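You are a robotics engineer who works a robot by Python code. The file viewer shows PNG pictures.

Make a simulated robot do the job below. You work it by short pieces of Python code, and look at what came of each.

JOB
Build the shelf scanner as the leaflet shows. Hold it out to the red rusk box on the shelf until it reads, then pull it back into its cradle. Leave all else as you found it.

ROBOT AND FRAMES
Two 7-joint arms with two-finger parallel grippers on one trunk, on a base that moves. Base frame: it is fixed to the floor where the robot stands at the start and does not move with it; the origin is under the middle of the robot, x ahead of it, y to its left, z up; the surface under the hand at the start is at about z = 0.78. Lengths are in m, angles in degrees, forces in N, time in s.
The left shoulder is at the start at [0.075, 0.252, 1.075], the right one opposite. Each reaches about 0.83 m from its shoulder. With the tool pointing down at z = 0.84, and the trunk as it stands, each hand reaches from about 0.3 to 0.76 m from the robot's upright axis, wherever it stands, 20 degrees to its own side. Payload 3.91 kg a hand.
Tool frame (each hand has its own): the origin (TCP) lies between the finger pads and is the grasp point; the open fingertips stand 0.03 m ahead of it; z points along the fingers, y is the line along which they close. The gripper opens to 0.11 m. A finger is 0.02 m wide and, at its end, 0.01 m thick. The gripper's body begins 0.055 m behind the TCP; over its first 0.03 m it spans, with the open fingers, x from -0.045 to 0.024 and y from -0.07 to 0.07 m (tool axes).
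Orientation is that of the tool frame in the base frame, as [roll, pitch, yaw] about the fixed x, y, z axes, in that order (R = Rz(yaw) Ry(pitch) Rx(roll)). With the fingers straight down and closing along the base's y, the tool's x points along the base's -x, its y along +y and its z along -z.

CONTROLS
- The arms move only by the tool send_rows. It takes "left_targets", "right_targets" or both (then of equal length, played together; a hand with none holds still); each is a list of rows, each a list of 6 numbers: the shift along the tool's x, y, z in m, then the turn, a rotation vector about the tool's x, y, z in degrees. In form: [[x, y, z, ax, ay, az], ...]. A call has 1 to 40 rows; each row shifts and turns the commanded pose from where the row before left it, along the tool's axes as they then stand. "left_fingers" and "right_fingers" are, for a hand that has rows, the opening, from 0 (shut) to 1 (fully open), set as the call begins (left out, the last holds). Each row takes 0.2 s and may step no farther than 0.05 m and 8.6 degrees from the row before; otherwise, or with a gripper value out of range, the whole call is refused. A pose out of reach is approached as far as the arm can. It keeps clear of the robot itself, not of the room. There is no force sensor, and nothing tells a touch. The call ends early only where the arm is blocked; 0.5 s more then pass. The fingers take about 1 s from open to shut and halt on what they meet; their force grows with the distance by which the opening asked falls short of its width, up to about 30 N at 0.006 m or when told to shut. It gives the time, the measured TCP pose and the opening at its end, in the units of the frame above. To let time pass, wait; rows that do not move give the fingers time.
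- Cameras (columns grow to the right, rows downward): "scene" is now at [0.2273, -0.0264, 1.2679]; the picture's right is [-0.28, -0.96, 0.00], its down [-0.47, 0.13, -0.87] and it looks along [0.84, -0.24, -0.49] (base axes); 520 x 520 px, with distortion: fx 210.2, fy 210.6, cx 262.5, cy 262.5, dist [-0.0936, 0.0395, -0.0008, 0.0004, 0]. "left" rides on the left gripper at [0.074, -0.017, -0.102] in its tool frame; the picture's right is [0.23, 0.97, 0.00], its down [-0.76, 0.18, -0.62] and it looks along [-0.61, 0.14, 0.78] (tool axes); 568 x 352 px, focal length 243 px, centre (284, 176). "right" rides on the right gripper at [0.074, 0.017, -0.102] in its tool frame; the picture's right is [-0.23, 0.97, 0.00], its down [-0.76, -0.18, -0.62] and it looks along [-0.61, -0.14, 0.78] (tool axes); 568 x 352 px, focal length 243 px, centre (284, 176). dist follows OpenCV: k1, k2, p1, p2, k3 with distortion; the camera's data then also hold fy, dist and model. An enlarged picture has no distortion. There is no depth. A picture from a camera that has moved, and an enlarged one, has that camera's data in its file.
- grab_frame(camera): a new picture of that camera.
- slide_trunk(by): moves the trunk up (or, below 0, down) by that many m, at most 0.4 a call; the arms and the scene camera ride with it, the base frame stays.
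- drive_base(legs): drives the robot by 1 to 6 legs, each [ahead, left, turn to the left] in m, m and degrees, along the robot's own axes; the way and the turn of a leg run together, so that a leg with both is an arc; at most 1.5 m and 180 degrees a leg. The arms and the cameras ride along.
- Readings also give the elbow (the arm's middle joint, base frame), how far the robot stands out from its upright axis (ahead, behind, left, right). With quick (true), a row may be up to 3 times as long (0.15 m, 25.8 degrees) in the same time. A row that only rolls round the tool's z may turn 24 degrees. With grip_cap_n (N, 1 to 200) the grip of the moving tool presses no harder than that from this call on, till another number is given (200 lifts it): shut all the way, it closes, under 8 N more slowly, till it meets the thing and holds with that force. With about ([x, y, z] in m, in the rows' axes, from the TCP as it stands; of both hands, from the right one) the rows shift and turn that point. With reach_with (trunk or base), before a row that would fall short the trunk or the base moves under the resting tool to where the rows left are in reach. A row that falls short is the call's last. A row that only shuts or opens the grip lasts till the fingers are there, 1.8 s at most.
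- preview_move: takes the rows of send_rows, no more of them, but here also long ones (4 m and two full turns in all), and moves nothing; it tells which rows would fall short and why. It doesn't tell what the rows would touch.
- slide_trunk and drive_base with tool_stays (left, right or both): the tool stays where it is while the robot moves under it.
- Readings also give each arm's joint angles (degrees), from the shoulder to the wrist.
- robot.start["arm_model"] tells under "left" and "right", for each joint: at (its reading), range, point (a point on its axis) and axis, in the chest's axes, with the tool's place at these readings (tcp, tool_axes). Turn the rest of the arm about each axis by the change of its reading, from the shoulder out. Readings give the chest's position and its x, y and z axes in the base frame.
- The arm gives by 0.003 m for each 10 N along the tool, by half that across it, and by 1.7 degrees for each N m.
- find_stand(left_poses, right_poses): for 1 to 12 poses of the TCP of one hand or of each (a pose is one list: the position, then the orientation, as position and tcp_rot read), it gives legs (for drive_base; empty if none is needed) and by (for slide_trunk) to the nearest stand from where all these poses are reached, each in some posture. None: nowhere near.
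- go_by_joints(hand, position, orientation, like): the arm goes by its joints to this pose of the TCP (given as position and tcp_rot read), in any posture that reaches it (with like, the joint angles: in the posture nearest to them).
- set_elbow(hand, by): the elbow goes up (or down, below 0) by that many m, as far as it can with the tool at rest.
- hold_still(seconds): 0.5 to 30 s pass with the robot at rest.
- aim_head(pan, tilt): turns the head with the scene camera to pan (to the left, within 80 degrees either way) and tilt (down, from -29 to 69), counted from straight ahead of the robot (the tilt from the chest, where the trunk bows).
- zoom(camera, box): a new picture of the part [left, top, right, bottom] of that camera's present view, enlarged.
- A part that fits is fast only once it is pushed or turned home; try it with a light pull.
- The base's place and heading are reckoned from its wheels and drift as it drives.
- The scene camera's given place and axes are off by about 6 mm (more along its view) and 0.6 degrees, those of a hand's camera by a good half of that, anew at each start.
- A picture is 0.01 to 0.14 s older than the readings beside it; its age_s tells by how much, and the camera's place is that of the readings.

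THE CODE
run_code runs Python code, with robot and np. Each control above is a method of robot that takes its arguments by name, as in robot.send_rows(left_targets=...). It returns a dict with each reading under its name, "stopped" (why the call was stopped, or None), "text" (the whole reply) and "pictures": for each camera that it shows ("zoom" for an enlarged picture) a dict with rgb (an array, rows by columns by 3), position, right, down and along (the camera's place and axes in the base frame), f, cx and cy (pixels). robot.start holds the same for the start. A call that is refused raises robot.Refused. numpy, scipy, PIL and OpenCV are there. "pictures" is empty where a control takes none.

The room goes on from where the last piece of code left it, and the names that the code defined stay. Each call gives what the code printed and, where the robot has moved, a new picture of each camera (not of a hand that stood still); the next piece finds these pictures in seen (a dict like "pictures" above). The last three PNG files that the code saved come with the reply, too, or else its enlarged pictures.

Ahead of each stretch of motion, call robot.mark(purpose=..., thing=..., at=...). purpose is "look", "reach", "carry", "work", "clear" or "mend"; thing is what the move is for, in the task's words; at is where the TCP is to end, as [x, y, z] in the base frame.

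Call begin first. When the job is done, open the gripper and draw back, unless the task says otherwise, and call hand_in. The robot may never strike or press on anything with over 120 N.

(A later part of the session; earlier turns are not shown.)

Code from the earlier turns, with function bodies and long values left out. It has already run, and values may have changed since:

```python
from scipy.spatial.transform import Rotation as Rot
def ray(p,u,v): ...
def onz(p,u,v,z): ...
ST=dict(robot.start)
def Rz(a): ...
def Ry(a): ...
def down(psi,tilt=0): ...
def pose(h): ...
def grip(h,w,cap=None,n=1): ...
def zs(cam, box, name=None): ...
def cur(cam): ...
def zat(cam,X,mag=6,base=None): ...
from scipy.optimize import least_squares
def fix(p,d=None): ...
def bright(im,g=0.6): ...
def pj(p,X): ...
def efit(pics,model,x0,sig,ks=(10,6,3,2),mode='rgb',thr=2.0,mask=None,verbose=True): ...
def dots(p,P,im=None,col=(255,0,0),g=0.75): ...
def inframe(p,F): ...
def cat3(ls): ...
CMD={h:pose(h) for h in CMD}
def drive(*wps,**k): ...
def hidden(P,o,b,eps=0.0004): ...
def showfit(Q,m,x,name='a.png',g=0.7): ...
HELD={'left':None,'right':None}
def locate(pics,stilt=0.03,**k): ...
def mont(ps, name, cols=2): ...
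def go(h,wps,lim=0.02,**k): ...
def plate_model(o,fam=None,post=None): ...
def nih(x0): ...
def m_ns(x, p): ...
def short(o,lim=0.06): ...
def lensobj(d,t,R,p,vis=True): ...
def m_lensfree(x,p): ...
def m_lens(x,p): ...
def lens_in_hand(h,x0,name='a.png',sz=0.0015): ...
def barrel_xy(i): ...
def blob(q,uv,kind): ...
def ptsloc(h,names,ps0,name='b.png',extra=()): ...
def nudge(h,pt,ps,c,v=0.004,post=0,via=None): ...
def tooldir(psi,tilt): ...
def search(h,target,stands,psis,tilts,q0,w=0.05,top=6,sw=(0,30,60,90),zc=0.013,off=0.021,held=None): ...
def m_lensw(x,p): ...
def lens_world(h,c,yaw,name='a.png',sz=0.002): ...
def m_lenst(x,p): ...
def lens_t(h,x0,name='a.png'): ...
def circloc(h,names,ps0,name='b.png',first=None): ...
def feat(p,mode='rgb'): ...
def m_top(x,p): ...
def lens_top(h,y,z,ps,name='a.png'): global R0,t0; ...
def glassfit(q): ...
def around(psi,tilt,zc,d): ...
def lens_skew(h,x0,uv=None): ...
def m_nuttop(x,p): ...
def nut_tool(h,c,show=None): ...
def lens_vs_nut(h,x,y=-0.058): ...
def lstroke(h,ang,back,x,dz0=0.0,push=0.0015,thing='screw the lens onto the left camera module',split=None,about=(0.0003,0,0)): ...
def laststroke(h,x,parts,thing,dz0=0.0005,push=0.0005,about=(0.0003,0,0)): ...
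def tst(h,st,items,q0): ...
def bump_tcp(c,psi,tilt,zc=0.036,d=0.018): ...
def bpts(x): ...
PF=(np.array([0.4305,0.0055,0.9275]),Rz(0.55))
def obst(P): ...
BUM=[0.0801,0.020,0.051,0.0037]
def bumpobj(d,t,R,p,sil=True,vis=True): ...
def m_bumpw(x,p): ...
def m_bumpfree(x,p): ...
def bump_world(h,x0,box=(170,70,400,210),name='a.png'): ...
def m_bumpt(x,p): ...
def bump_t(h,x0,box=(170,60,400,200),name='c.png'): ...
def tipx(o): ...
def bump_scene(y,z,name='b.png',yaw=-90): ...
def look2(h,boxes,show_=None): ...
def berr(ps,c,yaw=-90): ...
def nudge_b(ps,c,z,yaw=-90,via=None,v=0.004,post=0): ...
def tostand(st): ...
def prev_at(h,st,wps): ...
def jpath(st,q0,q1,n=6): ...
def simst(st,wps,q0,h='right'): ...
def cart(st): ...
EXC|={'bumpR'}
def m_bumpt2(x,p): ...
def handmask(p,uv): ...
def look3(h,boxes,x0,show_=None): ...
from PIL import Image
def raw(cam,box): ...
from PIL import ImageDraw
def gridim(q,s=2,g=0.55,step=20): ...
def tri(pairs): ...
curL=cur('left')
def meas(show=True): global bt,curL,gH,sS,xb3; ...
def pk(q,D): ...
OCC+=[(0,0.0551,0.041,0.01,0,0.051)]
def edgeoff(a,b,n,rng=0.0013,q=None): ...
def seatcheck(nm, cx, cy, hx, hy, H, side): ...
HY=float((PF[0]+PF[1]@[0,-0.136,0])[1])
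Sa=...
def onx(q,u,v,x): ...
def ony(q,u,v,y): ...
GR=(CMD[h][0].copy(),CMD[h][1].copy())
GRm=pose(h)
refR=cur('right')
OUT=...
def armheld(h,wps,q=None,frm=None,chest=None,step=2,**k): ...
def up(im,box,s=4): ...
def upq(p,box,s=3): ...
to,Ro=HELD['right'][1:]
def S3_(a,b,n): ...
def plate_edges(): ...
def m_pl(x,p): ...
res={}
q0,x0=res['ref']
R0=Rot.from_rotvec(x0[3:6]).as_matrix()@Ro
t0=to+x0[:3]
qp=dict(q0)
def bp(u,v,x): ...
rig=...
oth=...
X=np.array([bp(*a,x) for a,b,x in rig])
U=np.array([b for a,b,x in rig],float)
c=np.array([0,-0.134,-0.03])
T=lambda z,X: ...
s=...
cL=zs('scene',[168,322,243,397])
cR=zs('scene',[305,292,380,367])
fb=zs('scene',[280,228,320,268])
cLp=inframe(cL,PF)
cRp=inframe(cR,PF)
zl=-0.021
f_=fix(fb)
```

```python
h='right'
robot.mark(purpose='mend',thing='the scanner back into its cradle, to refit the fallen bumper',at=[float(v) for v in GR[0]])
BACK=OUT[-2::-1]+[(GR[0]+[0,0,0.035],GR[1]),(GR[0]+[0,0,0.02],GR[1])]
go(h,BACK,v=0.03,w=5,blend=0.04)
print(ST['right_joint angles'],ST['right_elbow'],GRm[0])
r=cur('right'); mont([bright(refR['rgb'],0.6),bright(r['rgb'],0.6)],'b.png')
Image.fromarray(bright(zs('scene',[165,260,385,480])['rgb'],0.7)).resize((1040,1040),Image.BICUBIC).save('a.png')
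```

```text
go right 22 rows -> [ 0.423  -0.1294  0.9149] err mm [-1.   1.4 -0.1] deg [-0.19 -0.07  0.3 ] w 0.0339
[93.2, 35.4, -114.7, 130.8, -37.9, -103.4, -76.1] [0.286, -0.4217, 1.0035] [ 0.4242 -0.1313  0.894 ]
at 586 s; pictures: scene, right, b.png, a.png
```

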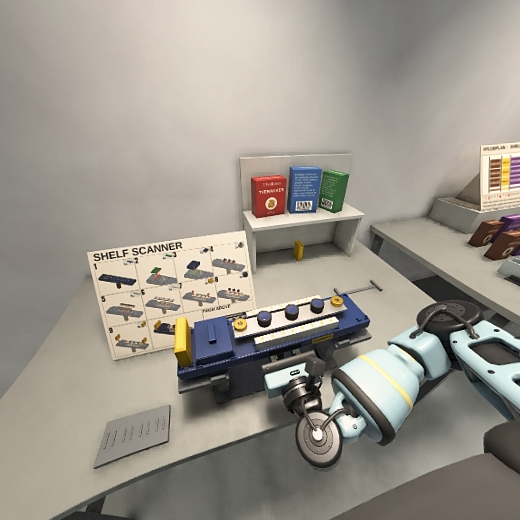

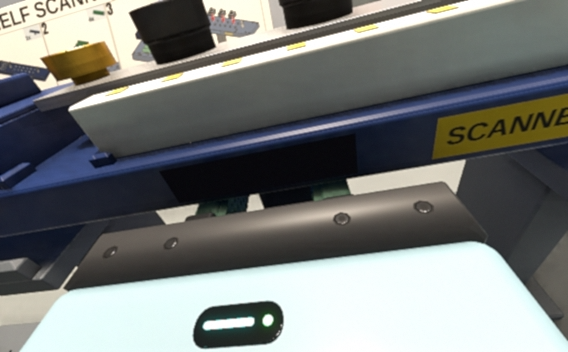

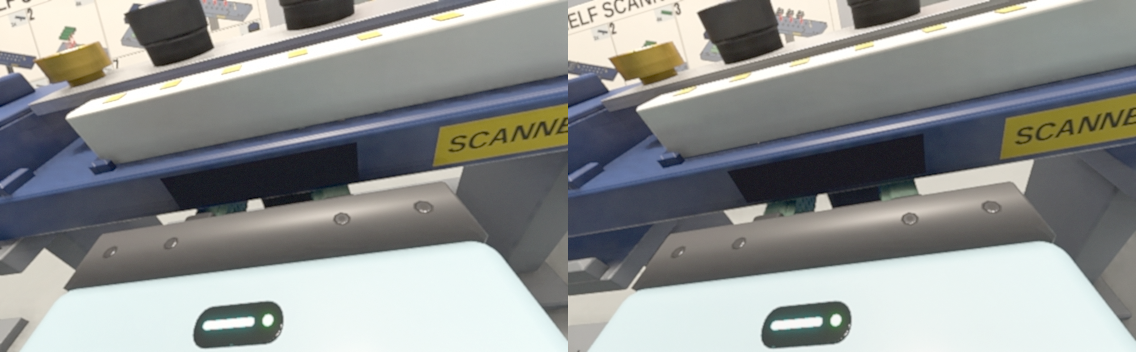

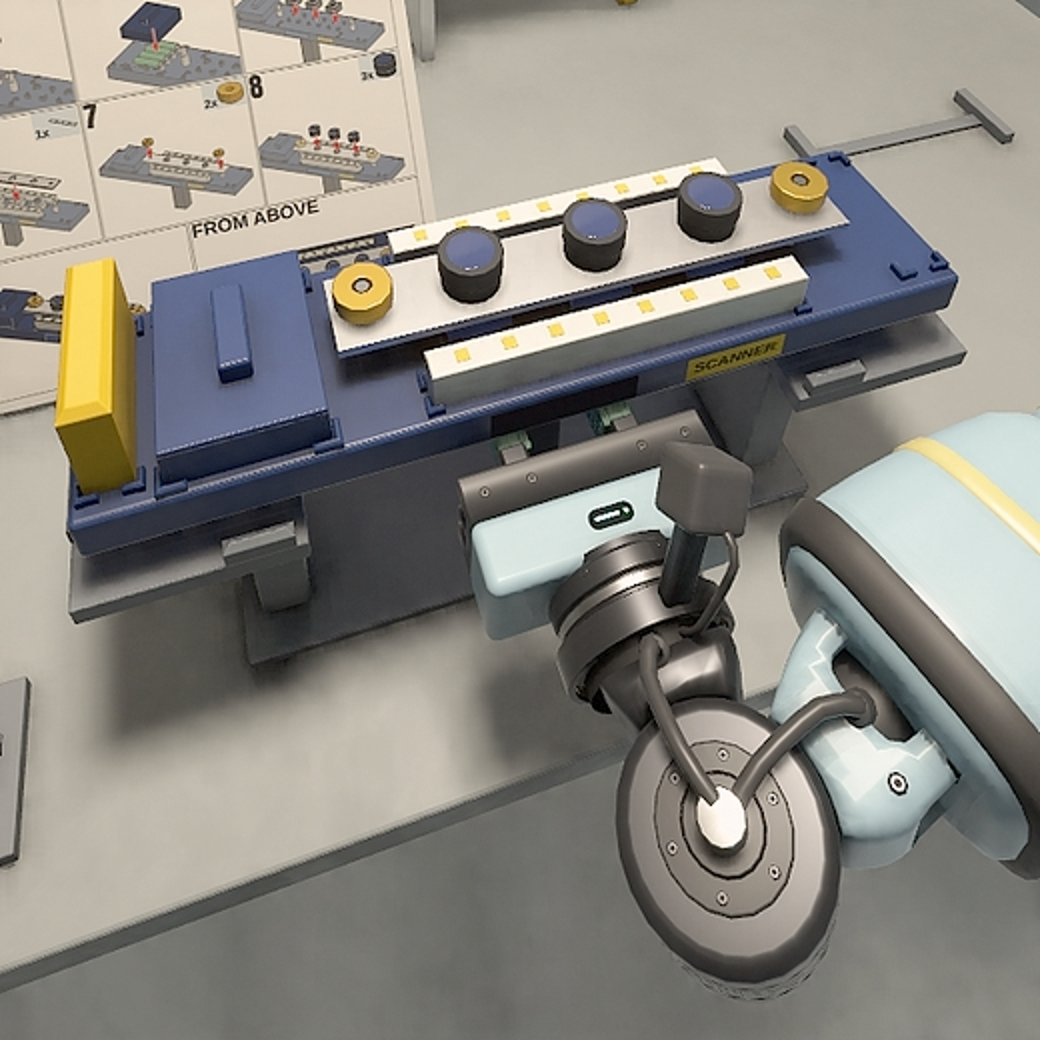

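```python
ZL=-22.0
def cradle_edges():
    L=[]; W,H,I=57.1,215.4,118.9
    for s in(1,-1):
        L+=[S3_([-W,s*156,0],[-W,s*(H-2),0],24),S3_([-W,s*(I+2),-8],[-W,s*(H-2),-8],24),S3_([-W+1,s*H,0],[-W+12,s*H,0],8),S3_([-W,s*H,-1],[-W,s*H,-7],4),S3_([-W,s*I,-1],[-W,s*I,-7],4),S3_([-W+1,s*I,0],[-W+10,s*I,0],6),
            S3_([-W+0.4,s*125,7.5],[-W+0.4,s*152.5,7.5],10),S3_([-W+0.4,s*124.2,1],[-W+0.4,s*124.2,7],4),S3_([-W+0.4,s*153.6,1],[-W+0.4,s*153.6,7],4)]
    return cat3(L)
CE=cradle_edges()
def m_cr(x,p):
    R=Rz(np.degrees(x[2])); return CE[0]@R.T+[x[0],x[1],ZL/1000],CE[1]@R.T,CE[2]
Qs=[inframe(p,PF) for p in (Sa[0],Sa[4],Sa[2],Sa[3])]
CR0=efit(Qs,m_cr,[0,-0.136,0.004],[.003,.003,.01],ks=(12,7,4,2),thr=1.0); showfit(Qs,m_cr,CR0,'a.png')
print('cradle in the plate frame at the grasp',CR0[:2]*1000,np.degrees(CR0[2]))
```

```text
efit n 205 med px 0.81 x [ 0.0006 -0.1357  0.0067]
cradle in the plate frame at the grasp [   0.6143 -135.6574] 0.3830528396964566
at 586 s; pictures: a.png
```

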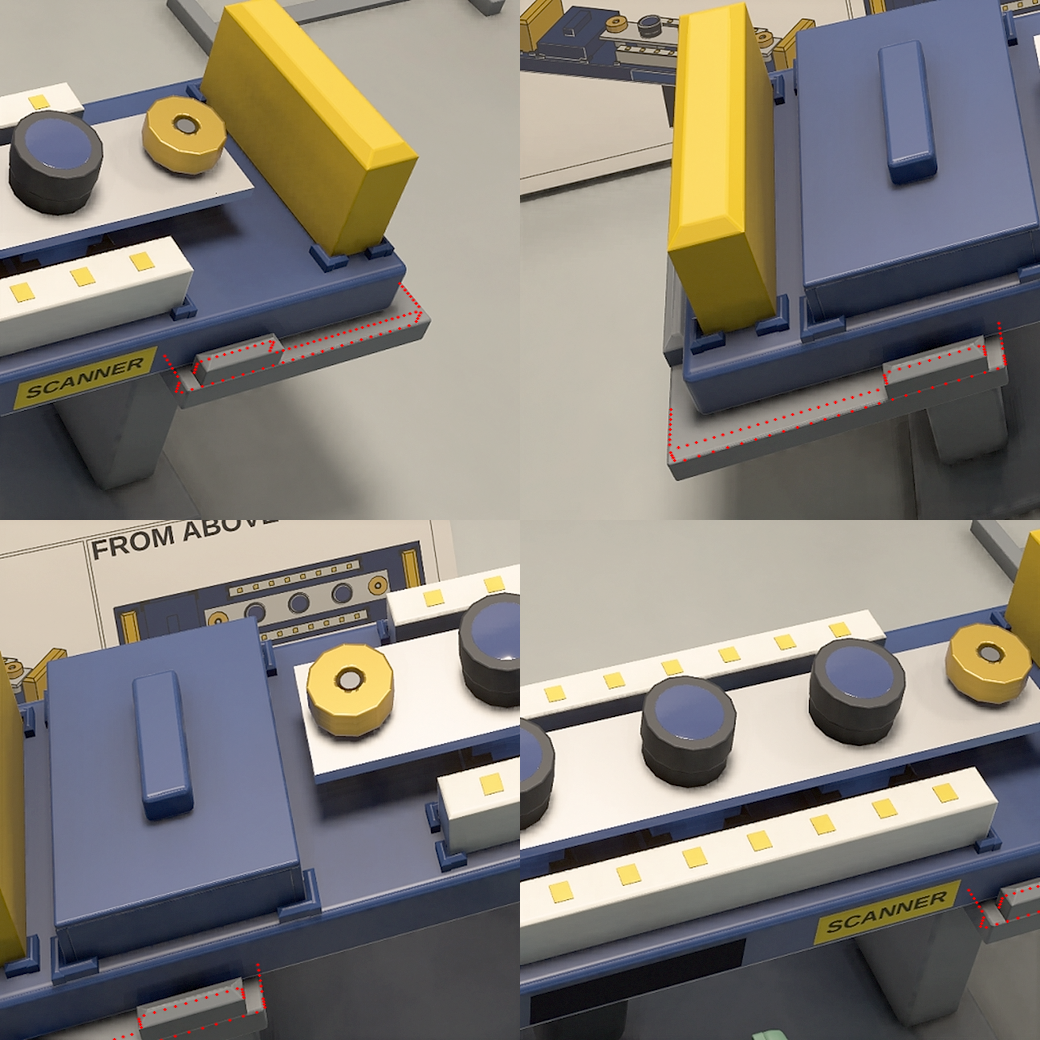

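```python
rL=zs('right',[0,215,140,302]); sL=zs('scene',[200,358,245,403])
gridim(rL,g=0.5).save('a.png'); gridim(sL,g=0.6).save('b.png')
```

```text
at 586 s; pictures: a.png, b.png
```

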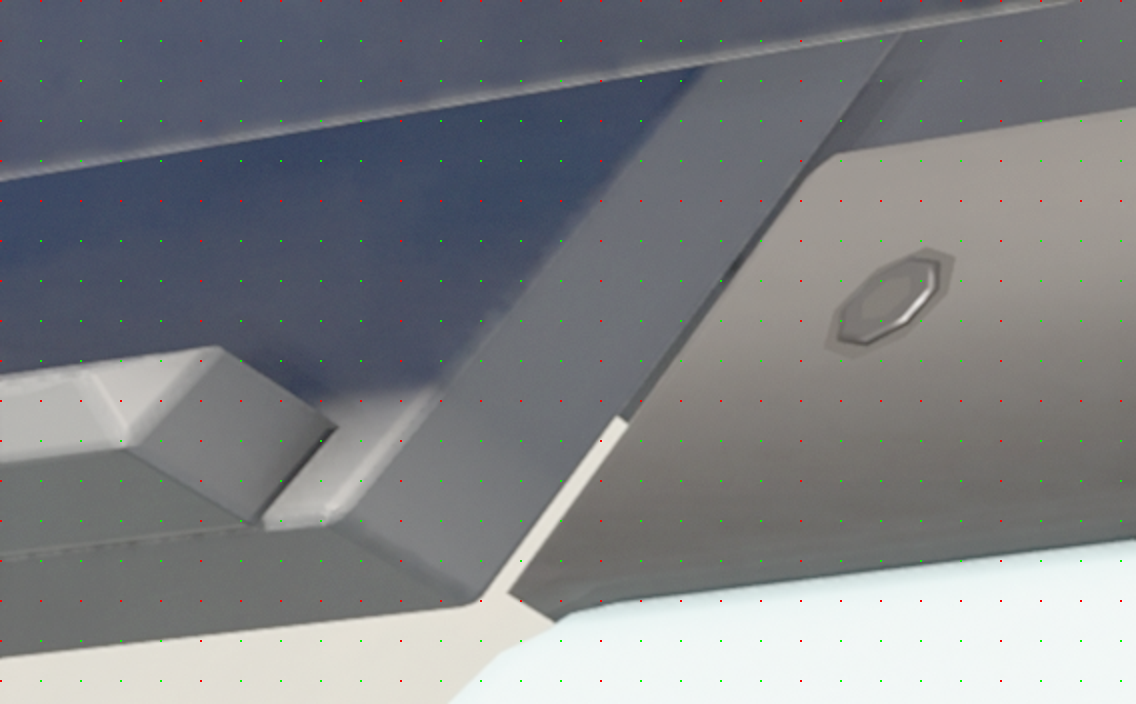

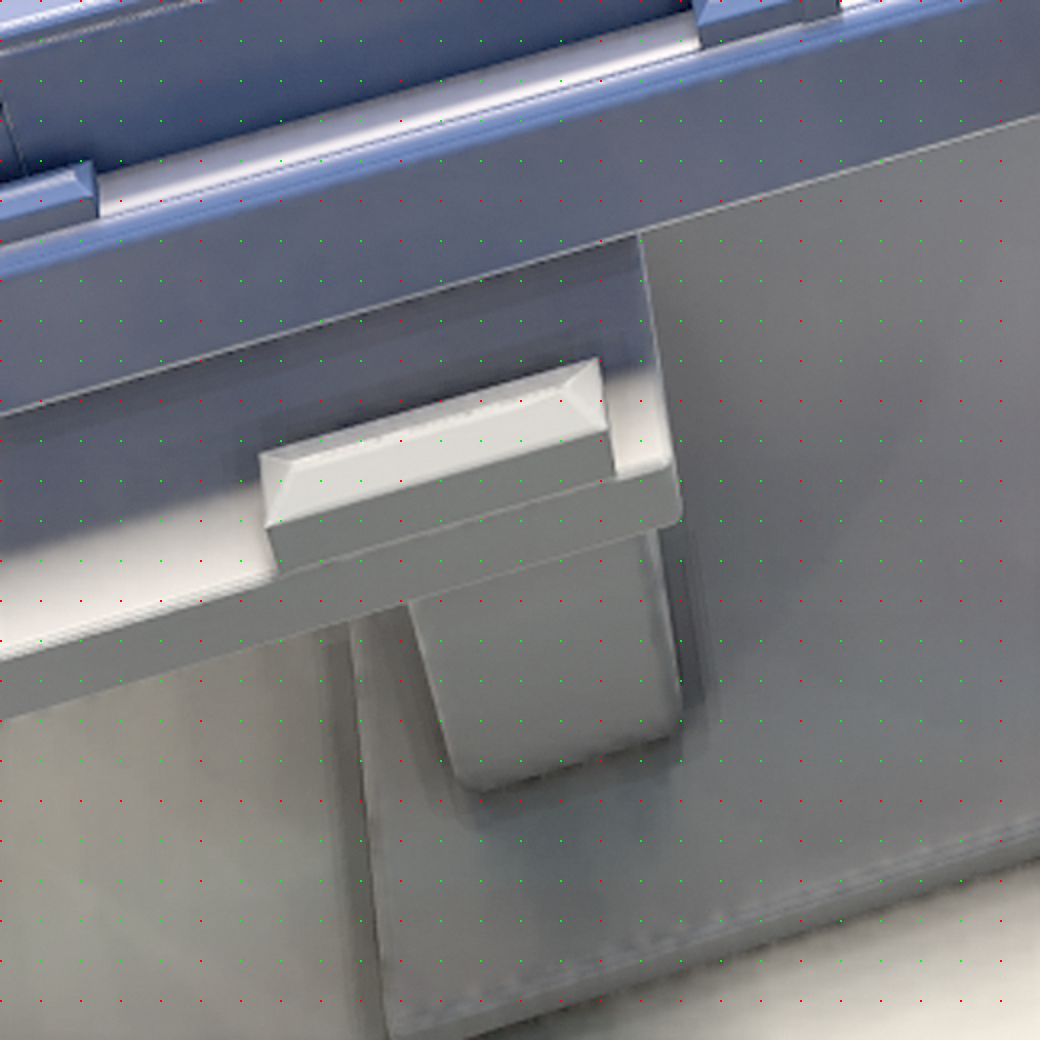

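```python
rLp=inframe(rL,PF); sLp=inframe(sL,PF)
for k,(a,b) in {'stop foot outer':((616,477),(262,523)),'stop eave outer':((607,428),(128,447)),'stop eave inner':((599,357),(217,346)),'ledge corner':((672,462),(335,522)),'ledge corner bottom':((682,522),(478,602))}.items(): print(k,*tri([(sLp,*a),(rLp,*b)]))
print('now, scene only z=-22:',(onz(sLp,672/2-.5,462/2-.5,-0.022)*1000).round(1))
q=inframe(Sa[4],PF); print('at 572 s:',(onz(q,1005-520,367,-0.022)*1000).round(1),(onz(q,668-520,463,-0.022)*1000).round(1))
print('far edge check',[(onz(cLp,u/2-.5,v/2-.5,z)*1000).round(1) for z in(-0.022,-0.03) for u,v in((746,136),(841,762))])
print(cLp['position'],cLp['along'],sLp['position'],sLp['along'],q['position'], cL.keys(), cL['f'],cL['cx'],cL['cy'])
```

```text
stop foot outer [-61.48 -12.62 -20.77] [[-0.6, -10.9], [-6.5, 15.6]]
stop eave outer [-61.6  -12.73 -11.86] [[-0.3, -10.2], [-6.8, 14.9]]
stop eave inner [-55.42 -12.9  -11.5 ] [[-0.0, -10.3], [-6.6, 14.5]]
ledge corner [-61.52 -17.6  -21.19] [[-0.5, -8.9], [-5.1, 12.9]]
ledge corner bottom [-61.41 -17.48 -31.92] [[-0.9, -12.1], [-6.1, 17.1]]
now, scene only z=-22: [-61.9 -17.5 -22. ]
at 572 s: [-61.5 -17.1 -22. ] [-61.5  79.4 -22. ]
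far edge check [array([ 52.2, -16.7, -22. ]), array([-61.7, -17.4, -22. ]), array([ 58.4, -16.5, -30. ]), array([-57.7, -17.2, -30. ])]
[-0.2682 -0.0268  0.3955] [ 0.785  -0.2239 -0.5776] [-0.2673 -0.0267  0.3926] [ 0.7851 -0.2239 -0.5775] [-0.2705 -0.0259  0.4006] dict_keys(['position', 'right', 'down', 'along', 'f', 'cx', 'cy', 'age_s', 'rgb', 'cam', 'st', 'poses', 'w', 'cache']) 1348.7 641.1 -384.6
at 586 s; pictures: none, as the robot has not moved
```

```python
qL=inframe(curL,PF); print(qL['position'])
box=(240,0,420,70); s=6
im=Image.fromarray(bright(curL['rgb'],0.6)).crop(box).resize(((box[2]-box[0])*s,(box[3]-box[1])*s),Image.BICUBIC); d=ImageDraw.Draw(im)
for x,z,col in((0.0492,0,(255,0,0)),(0.052,-0.021,(0,255,0)),(0.0615,-0.021,(0,0,255))):
    for u,v in pj(qL,np.array([[x,y,z] for y in np.arange(-0.02,0.085,0.004)])):
        u=(u+0.5-box[0])*s; v=(v+0.5-box[1])*s; d.ellipse([u-1.5,v-1.5,u+1.5,v+1.5],fill=col)
im.save('a.png')
im=dots(cLp,np.array([[x,y,-0.021] for x in(-0.0615,-0.05,0,0.05,0.0615) for y in np.arange(-0.02,0.085,0.004)]),g=0.7); mont([im],'b.png')
```

```text
[0.0726 0.071  0.167 ]
at 586 s; pictures: a.png, b.png
```

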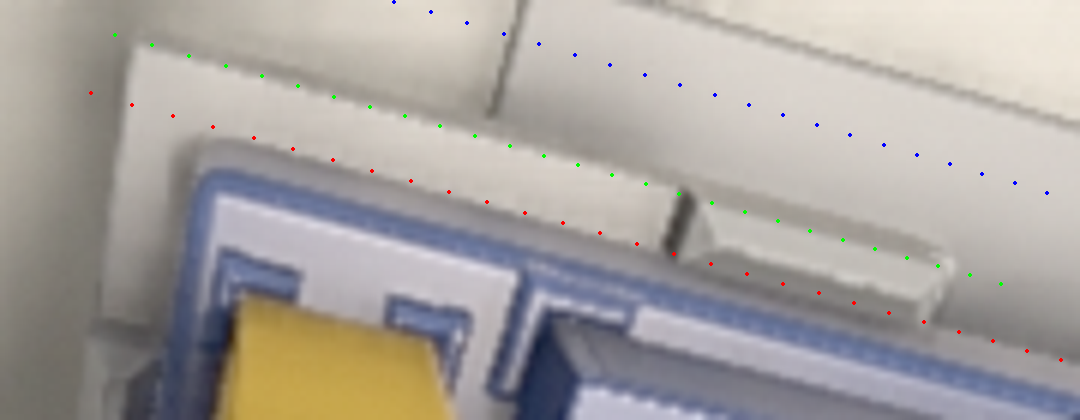

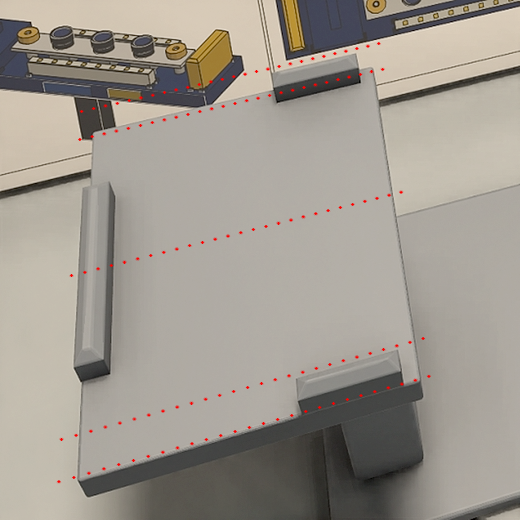

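```python
ZL=-26.5
def cradle_edges():
    L=[]; W,H,I=57.7,217.7,120.1
    for s in(1,-1):
        L+=[S3_([-W,s*158,0],[-W,s*(H-2),0],24),S3_([-W,s*(I+2),-10],[-W,s*(H-2),-10],24),S3_([-W+1,s*H,0],[-W+10,s*H,0],8),S3_([-W+1,s*I,0],[-W+9,s*I,0],6),
            S3_([-W+0.2,s*127,8.8],[-W+0.2,s*154.5,8.8],10),S3_([-W+0.2,s*125.4,1],[-W+0.2,s*125.4,8],4),S3_([-W+0.2,s*155.4,1],[-W+0.2,s*155.4,8],4)]
    return cat3(L)
CE=cradle_edges()
CR0=efit(Qs,m_cr,[-0.0015,-0.136,0.005],[.003,.003,.01],ks=(7,4,2),thr=1.0); showfit(Qs,m_cr,CR0,'a.png')
print('cradle in the plate frame at the grasp',CR0[:2]*1000,np.degrees(CR0[2]))
```

```text
efit n 201 med px 0.52 x [-0.0009 -0.1371  0.0055]
cradle in the plate frame at the grasp [  -0.8653 -137.1237] 0.31493931786979595
at 586 s; pictures: a.png
```

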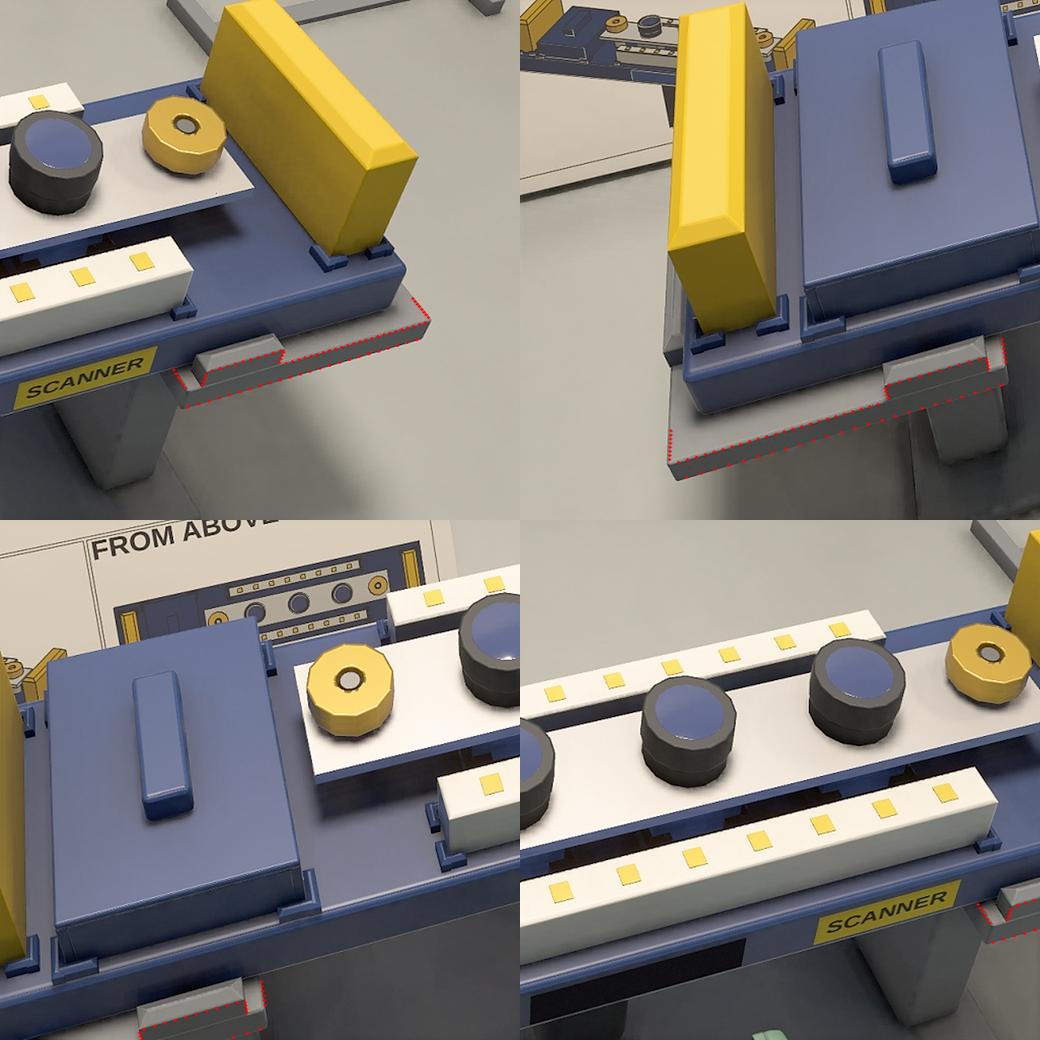

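```python
PC=np.array([0,-0.136,ZL/1000])
def plate_prior(h='right',piv=2.9):
    t,R=pose(h); bs,to,Ro=HELD[h]; c=np.array([0,-0.134,-0.035]); Rp=PF[1].T@R@Ro@Ry(piv); tc=PF[1].T@(t+R@(to+Ro@c)-PF[0])
    return np.r_[tc+Rp@(PC-c)-PC,Rot.from_matrix(Rp).as_rotvec()]
def hang(piv=2.9,xc0=None,ks=(14,8,4,2)):
    x0=plate_prior(piv=piv); dz=x0[2]
    Z=[inframe(zat('scene',PF[0]+PF[1]@(np.array(c)+[0,0,dz*k]),mag=7),PF) for c,k in(([-0.03,-0.30,-0.005],.5),([-0.025,0.035,-0.005],.5),([0,-0.12,0.02],1),([0,-0.20,0.01],1))]
    xc=efit(Z[:2],m_cr,CR0 if xc0 is None else xc0,[.003,.003,.005],ks=(8,4,2),thr=1.0)
    M=plate_model(Z[0]['position']-x0[:3]); o=Z[0]['position']-x0[:3]; V=M[2].copy()
    for b in OCC: V&=~hidden(M[0],o,b,0.001)
    M=(M[0][V],M[1][V])
    def m(x,p): R=Rot.from_rotvec(x[3:]).as_matrix(); return (M[0]-PC)@R.T+PC+x[:3],M[1]@R.T,np.ones(len(M[0]),bool)
    x1=x0.copy(); x1[:2]+=(xc-CR0)[:2]
    x=efit(Z,m,x1,[.003,.003,.0005,.003,.01,.01],ks=ks,thr=1.0)
    mont([dots(q,np.vstack([m(x,q)[0],m_cr(xc,q)[0]]),g=0.7) for q in Z],'a.png')
    e=np.array([PC[0]+x[0]-xc[0],PC[1]+x[1]-xc[1],x[2]]); a=np.degrees(x[3:]-[0,0,xc[2]])
    print('prior',(x0[:3]*1000).round(1),np.degrees(x0[3:]).round(2),'| plate over the cradle middle mm',(e*1000).round(1),'roll pitch yaw',a.round(2)); return e,a
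eH,aH=hang()
```

```text
efit n 160 med px 0.59 x [-0.0016 -0.1372  0.0056]
efit n 642 med px 0.49 x [ 0.001   0.      0.0191 -0.0034  0.0382  0.0139]
prior [-0.8  2.  20.9] [-0.2   2.94  0.19] | plate over the cradle middle mm [ 2.6  1.3 19.1] roll pitch yaw [-0.2   2.19  0.47]
at 586 s; pictures: a.png
```

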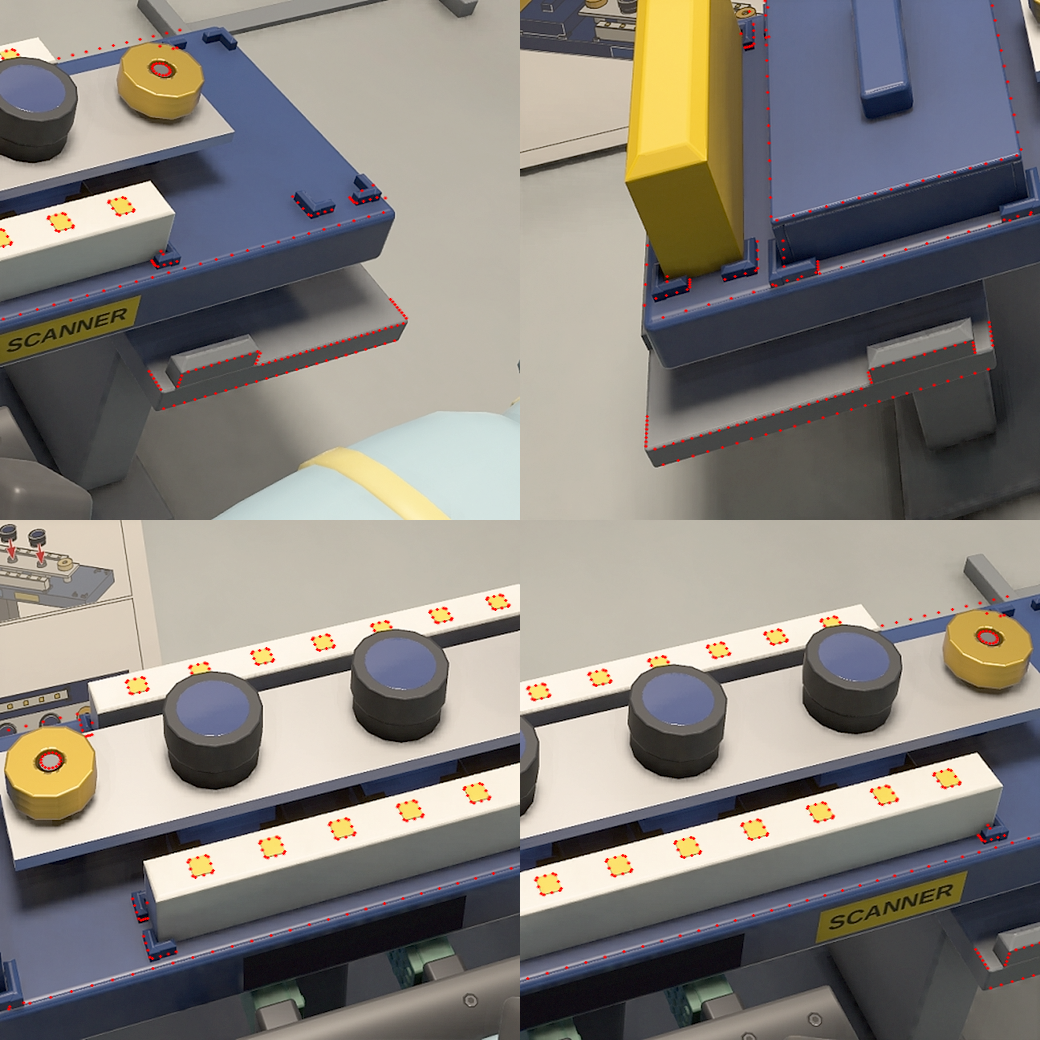

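```python
h='right'
def adj(h,d,rot):
    t,R=CMD[h]; bs,to,Ro=HELD[h]; c=t+R@(to+Ro@PC); D=PF[1]@Rot.from_rotvec(rot,degrees=True).as_matrix()@PF[1].T
    return c+PF[1]@(np.array(d)/1000)+D@(t-c),D@R
w1=adj(h,[-1.8,-0.8,-3],[0.2,-2.6,-0.55]); w2=adj(h,[-1.8,-0.8,-15],[0.2,-2.6,-0.55])
go(h,[w1,w2],v=0.005,w=2,blend=0.001)
eH,aH=hang()
```

```text
go right 5 rows -> [ 0.421  -0.1303  0.8988] err mm [-1.5  1.2 -0.7] deg [-0.07 -0.1   0.15] w 0.0339
efit n 160 med px 0.62 x [-0.0015 -0.137   0.0056]
efit n 664 med px 0.61 x [-0.0001 -0.0009  0.0045  0.0049 -0.0072 -0.0006]
prior [-3.1  0.9  5.3] [ 0.14  0.3  -0.5 ] | plate over the cradle middle mm [1.4 0.1 4.5] roll pitch yaw [ 0.28 -0.41 -0.36]
at 588 s; pictures: scene, right, a.png
```

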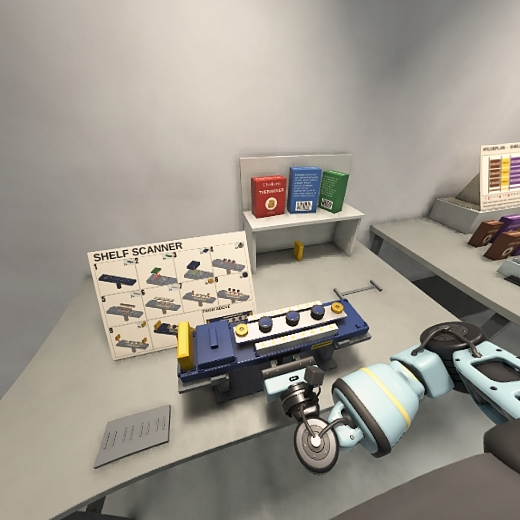

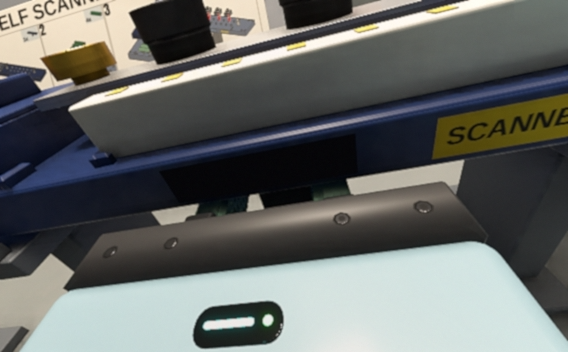

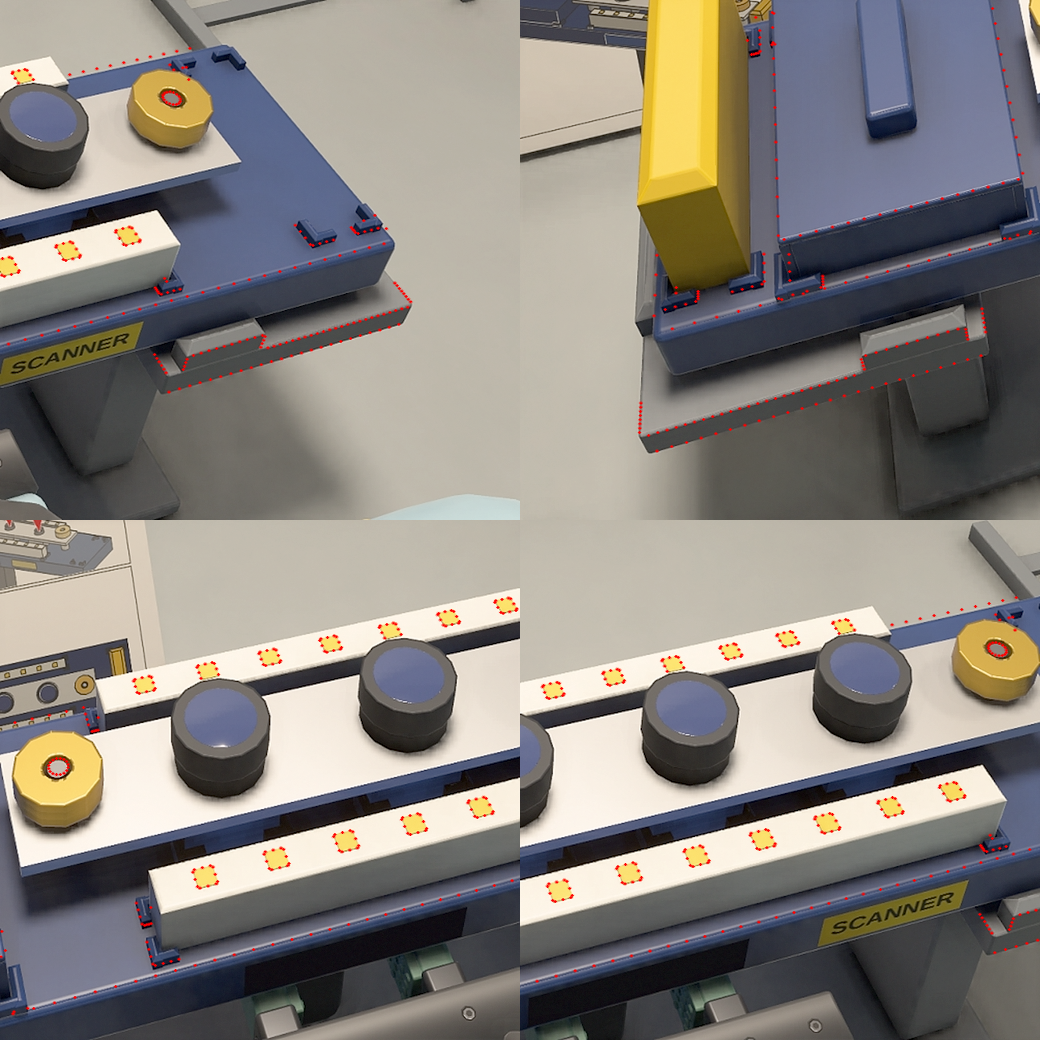

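```python
h='right'
w=adj(h,[-0.3,0.2,-5.5],[-0.2,0.2,0.1]); go(h,[w],v=0.003)
robot.mark(purpose='clear',thing="the scanner's handle",at=[0.33,HY,0.889])
grip(h,0.06,cap=200); HELD_SC=HELD[h]; HELD[h]=None
t,R=CMD[h]
go(h,[(t+[-0.008,0,-0.004],R),(np.array([0.33,HY-0.001,0.889]),down(180.5,90))],v=0.03,blend=0.004)
OCC.remove((0,-0.3271,0.04,0.01,0,0.051)); EXC.discard('bumpR')
Sa=[zat('scene',PF[0]+PF[1]@c,mag=7) for c in([-0.03,-0.29,0.01],[0,-0.12,0.02],[0,-0.03,0.01],[0,-0.20,0.01],[-0.02,0.04,0.01])]
locate(Sa,sp=0.003,stilt=0.1,syaw=0.8,verbose=False); locate(Sa,sp=0.003,stilt=0.1,syaw=0.8,ks=(4,2),show_=[0,1,3,4])
Qs=[inframe(p,PF) for p in (Sa[0],Sa[4])]; CR1=efit(Qs,m_cr,CR0,[.003,.003,.01],ks=(7,4,2),thr=1.0)
print({k:v for k,v in ST.items() if 'stand' in k},ST['right_joint angles'],ST['right_elbow'])
```

```text
go right 4 rows -> [ 0.4221 -0.1312  0.8943] err mm [-0.1  0.1  0.2] deg [ 0.1  -0.3   0.15] w 0.0339
grip right 0.0598 [0.4223, -0.1308, 0.8949] None
go right 5 rows -> [ 0.3294 -0.1301  0.8904] err mm [-0.6  1.7  1.4] deg [ 0.09 -0.04 -0.1 ] w 0.0598
locate: shift mm [2.4 4.  0.9] [-0.14  0.01 -0.29] TCP on plate [-261.5  -23.   395.9] rot [-55.11   0.14  73.88]
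efit n 160 med px 0.62 x [ 0.0008 -0.1358  0.0014]
{'stands out': [0.44, 0.292, 0.637, 0.503]} [65.1, 38.0, -104.4, 136.5, -61.8, -103.0, -91.1] [0.195, -0.4347, 0.91]
at 591 s; pictures: scene, right, a.png
```

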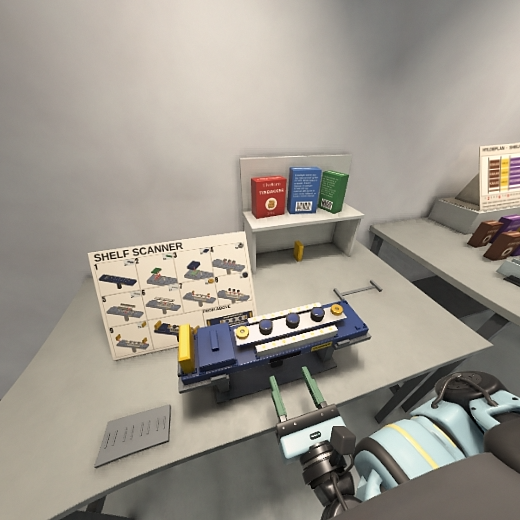

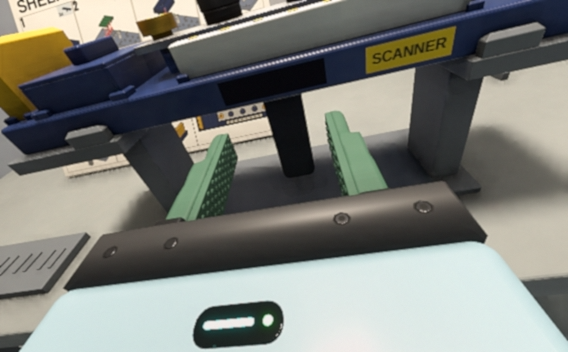

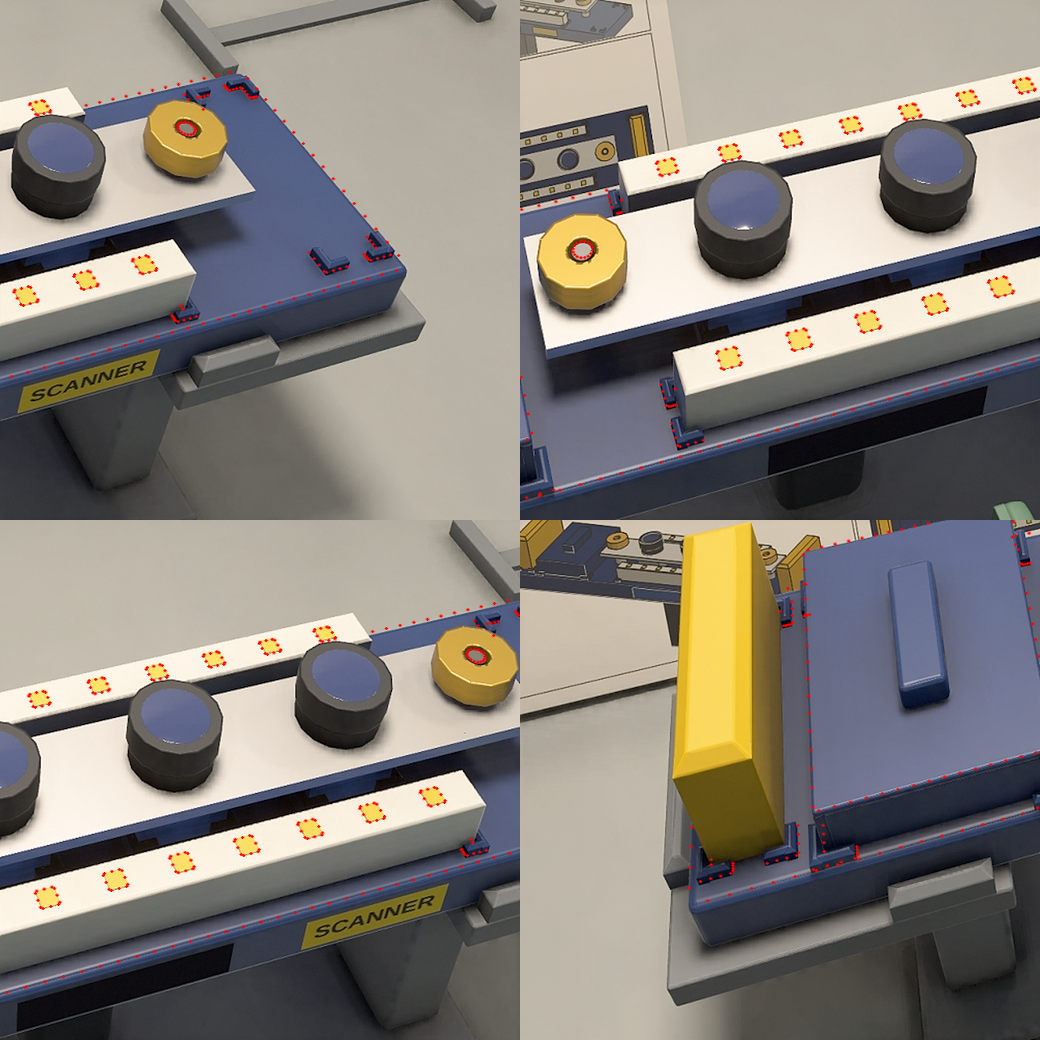

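```python
locate(Sa,sp=0.003,stilt=0.03,syaw=0.8,ks=(4,2),rebase=True)
fb=fix(zs('scene',[270,222,330,282]))
RB0=Ry(-90)@Rz(90)   # bumper standing on its end, its top toward the robot
print(RB0.round(2))
def m_fall(x,p): return bumpobj(BUM,np.array([x[0],x[1],x[2]+BUM[0]/2]),Rz(np.degrees(x[3]))@RB0,p,sil=False,vis=False)
xF=efit([fb],m_fall,[0.922,-0.392,0.778,0],[.006,.004,.001,.1],ks=(14,8,4,2),thr=0.8); showfit([fb],m_fall,xF,'a.png',g=0.6)
sc=cur('scene'); f_=fix(sc)
Image.fromarray(bright(zs('scene',[300,200,520,420])['rgb'],0.7)).resize((1040,1040),Image.BICUBIC).save('b.png')
print('table corner',onz(f_,491,345,0.778))
cB=np.array([xF[0],xF[1],0.819])
def fetch(th,yaw=0):
    R=down(180+yaw,90-th); g=cB+Rz(yaw)@[-0.058,0,0.058*np.tan(np.radians(th))*0.6]
    return [(g-R[:,2]*0.09+[0,0,0.005],R),(g,R)]
for st in [(0.08,-0.25,10),(0.08,-0.30,10),(0.08,-0.30,15),(0.06,-0.30,20),(0.10,-0.30,10),(0.08,-0.35,20),(0.08,-0.25,0),(0.1,-0.3,0)]:
    x,y,th=st; f=lambda dx,dy,z:(np.array([x,y,0])+Rz(th)@[dx,dy,z])
    wps=[(f(0.37,-0.25,0.90),Rz(th)@down(180,85)),(np.array([0.6,-0.44,0.88]),down(180+th/2,78))]+fetch(15)
    print(st,prev_at('right',st,wps)[:260].replace('\n',' | '))
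```

```text
plate now [0.4313 0.0025 0.9275] yaw 0.80
locate: shift mm [0.  0.  0.9] [-0.15  0.01 -0.  ] TCP on plate [-261.5  -23.   395.9] rot [-55.11   0.15  73.87]
[[ 0. -0. -1.]
 [ 1.  0.  0.]
 [ 0. -1.  0.]]
efit n 129 med px 0.74 x [ 0.9202 -0.3932  0.7779  0.0095]
table corner [ 0.3164 -0.777   0.778 ]
(0.08, -0.25, 10) right hand would fall short: row 1 (row 1: joint 4 at its end (1 is at the shoulder); short by 0.029 m and 1.0 degrees; another posture of the arm reaches the last pose; with reach_with the robot looks for a place from which the rows are in reach)
(0.08, -0.3, 10) right hand would fall short: row 1 (row 1: joint 4 at its end (1 is at the shoulder); short by 0.029 m and 1.0 degrees; another posture of the arm reaches the last pose; with reach_with the robot looks for a place from which the rows are in reach)
(0.08, -0.3, 15) right hand would fall short: row 1 (row 1: joint 4 at its end (1 is at the shoulder); short by 0.029 m and 1.0 degrees; another posture of the arm reaches the last pose; with reach_with the robot looks for a place from which the rows are in reach)
(0.06, -0.3, 20) right hand would fall short: row 1 (row 1: joint 4 at its end (1 is at the shoulder); short by 0.029 m and 1.0 degrees; another posture of the arm reaches the last pose; with reach_with the robot looks for a place from which the rows are in reach)
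(0.1, -0.3, 10) right hand would fall short: row 1 (row 1: joint 4 at its end (1 is at the shoulder); short by 0.029 m and 1.0 degrees; another posture of the arm reaches the last pose; with reach_with the robot looks for a place from which the rows are in reach)
(0.08, -0.35, 20) right hand would fall short: row 1 (row 1: joint 4 at its end (1 is at the shoulder); short by 0.029 m and 1.0 degrees; another posture of the arm reaches the last pose; with reach_with the robot looks for a place from which the rows are in reach)
(0.08, -0.25, 0) right hand would fall short: row 1 (row 1: joint 4 at its end (1 is at the shoulder); short by 0.029 m and 1.0 degrees; another posture of the arm reaches the last pose; with reach_with the robot looks for a place from which the rows are in reach)
(0.1, -0.3, 0) right hand would fall short: row 1 (row 1: joint 4 at its end (1 is at the shoulder); short by 0.029 m and 1.0 degrees; another posture of the arm reaches the last pose; with reach_with the robot looks for a place from which the rows are in reach)
at 591 s; pictures: scene, a.png, b.png
```

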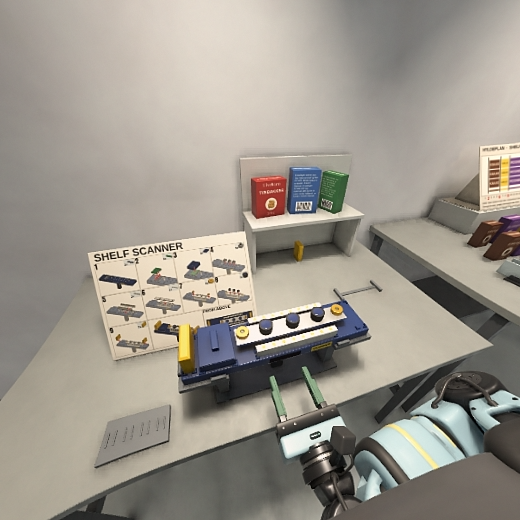

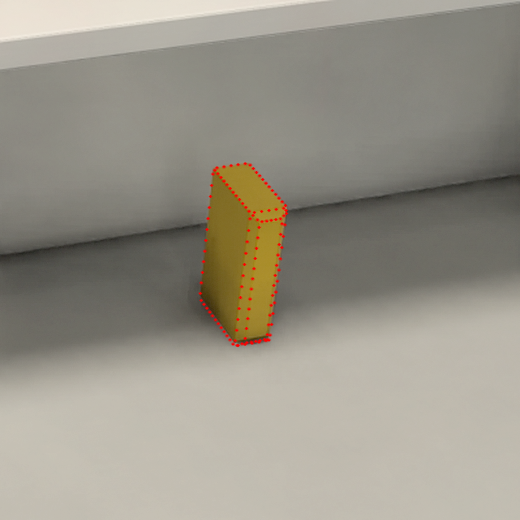

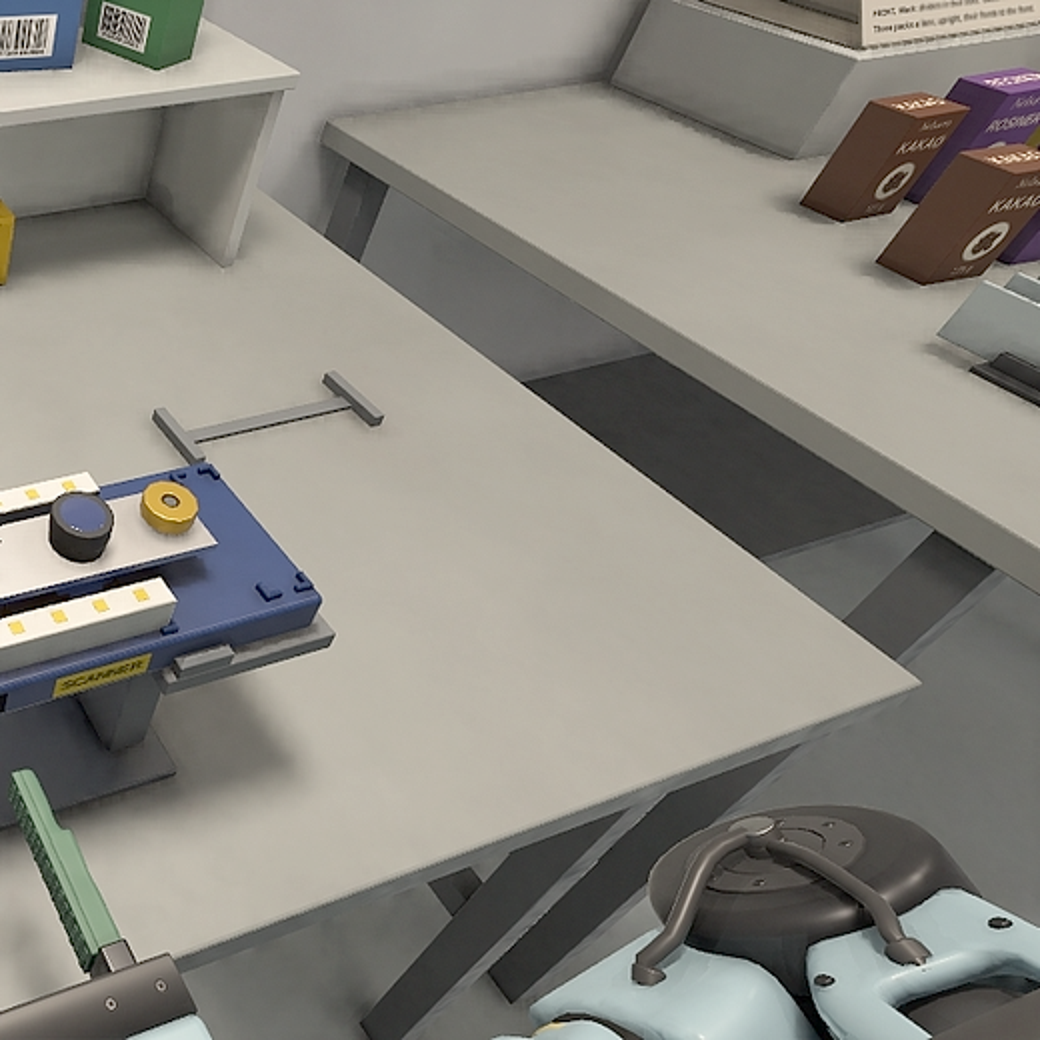

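```python
S_F=tuple(ST['robot x, y, heading']); SRc=np.array([0,-0.3271,0])
TH=14
def fetch(th):
    R=down(180.5,90-th); g=cB+[-0.058,0,0.009]
    return [(g-R[:,2]*0.075+[0,0,0.003],R),(g,R)]
def ins(psi,z,th=TH):
    R=down(psi+0.8,-th); bt_=fetch(th)[1][1].T@(cB-fetch(th)[1][0]); return (PF[0]+PF[1]@(SRc+[0,0,z])-R@bt_,R)
def rel(st,st0,t,R):
    D=Rz(st[2]-st0[2]); return np.array([st[0],st[1],0])+D@(np.array(t)-[st0[0],st0[1],0]),D@R
F=fetch(TH); print(F[1][0],ins(180,0)[0],ins(0,0)[0])
for st in [(0.09,-0.36,0),(0.11,-0.36,0),(0.09,-0.39,6),(0.08,-0.42,12)]:
    p0=rel(st,S_F,*pose('right'))
    wps=[(np.array([0.62,-0.45,0.885]),down(180,80))]+F+[(F[1][0]+[0,0,0.015],F[1][1]),(F[0][0]+[-0.03,0,0.02],F[0][1]),(np.array([0.62,-0.42,0.99]),down(180,35))]
    print(st,p0[0].round(3),prev_at('right',st,wps)[:200].replace('\n',' | '))
    print('   psi180',prev_at('right',st,wps+[(np.array([0.52,-0.37,1.05]),down(180,0)),ins(180,0.04),ins(180,-0.008)])[:220].replace('\n',' | '))
    print('   psi0',prev_at('right',st,wps+[(np.array([0.52,-0.37,1.05]),down(180,0)),(np.array([0.47,-0.35,1.06]),down(90,0)),ins(0,0.04),ins(0,-0.008)])[:220].replace('\n',' | '))
```

```text
[ 0.8622 -0.3932  0.828 ] [ 0.4449 -0.3239  0.9855] [ 0.4269 -0.3252  0.9855]
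(0.09, -0.36, 0) [ 0.452 -0.492  0.89 ] every row is in reach
   psi180 every row is in reach
   psi0 every row is in reach
(0.11, -0.36, 0) [ 0.472 -0.492  0.89 ] every row is in reach
   psi180 every row is in reach
   psi0 every row is in reach
(0.09, -0.39, 6) [ 0.464 -0.483  0.89 ] every row is in reach
   psi180 every row is in reach
   psi0 every row is in reach
(0.08, -0.42, 12) [ 0.461 -0.473  0.89 ] every row is in reach
   psi180 every row is in reach
   psi0 every row is in reach
at 591 s; pictures: scene
```

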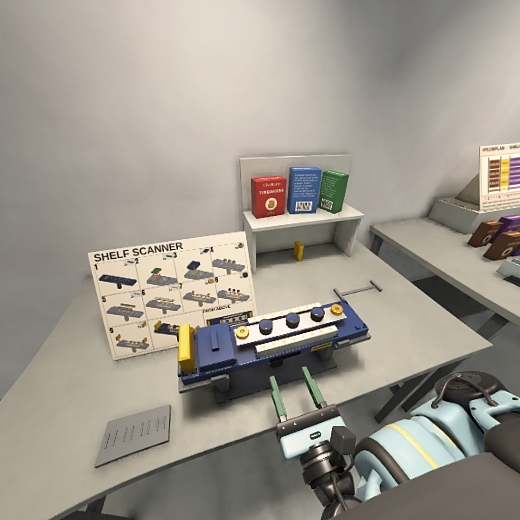

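```python
robot.mark(purpose='mend',thing='fetch the fallen bumper from under the shelf',at=[0.862,-0.393,0.828])
PFold=PF
drive((-0.047,-0.30,0),(0.09,-0.36,0))
print(pose('left')[0],pose('right')[0],ST['chest position'],ST['right_elbow'])
Sa=[zat('scene',PF[0]+PF[1]@c,mag=6) for c in([0,-0.30,0.01],[0,-0.21,0.01],[0,-0.12,0.02])]; locate(Sa,sp=0.007,stilt=0.03,syaw=0.8,rebase=True,show_=[0,1,2])
```

```text
drive [[-0.015, -0.302, 0.1], [0.137, -0.06, 0.0]] -> [0.0866, -0.3633, 0.0] None []
[ 0.4355 -0.0281  1.0824] [ 0.4519 -0.4921  0.8901] [0.1373, -0.36, 1.1435] [0.3185, -0.7957, 0.9084]
coarse [-0.002  -0.001   0.      0.      0.     -0.0087]
plate now [0.432  0.0003 0.9275] yaw 0.40
locate: shift mm [0.  0.  0.6] [-0.  0. -0.] TCP on plate [-139.8 -384.8  395.4] rot [-55.03  -0.    74.22]
at 596 s; pictures: scene, right, left, a.png
```

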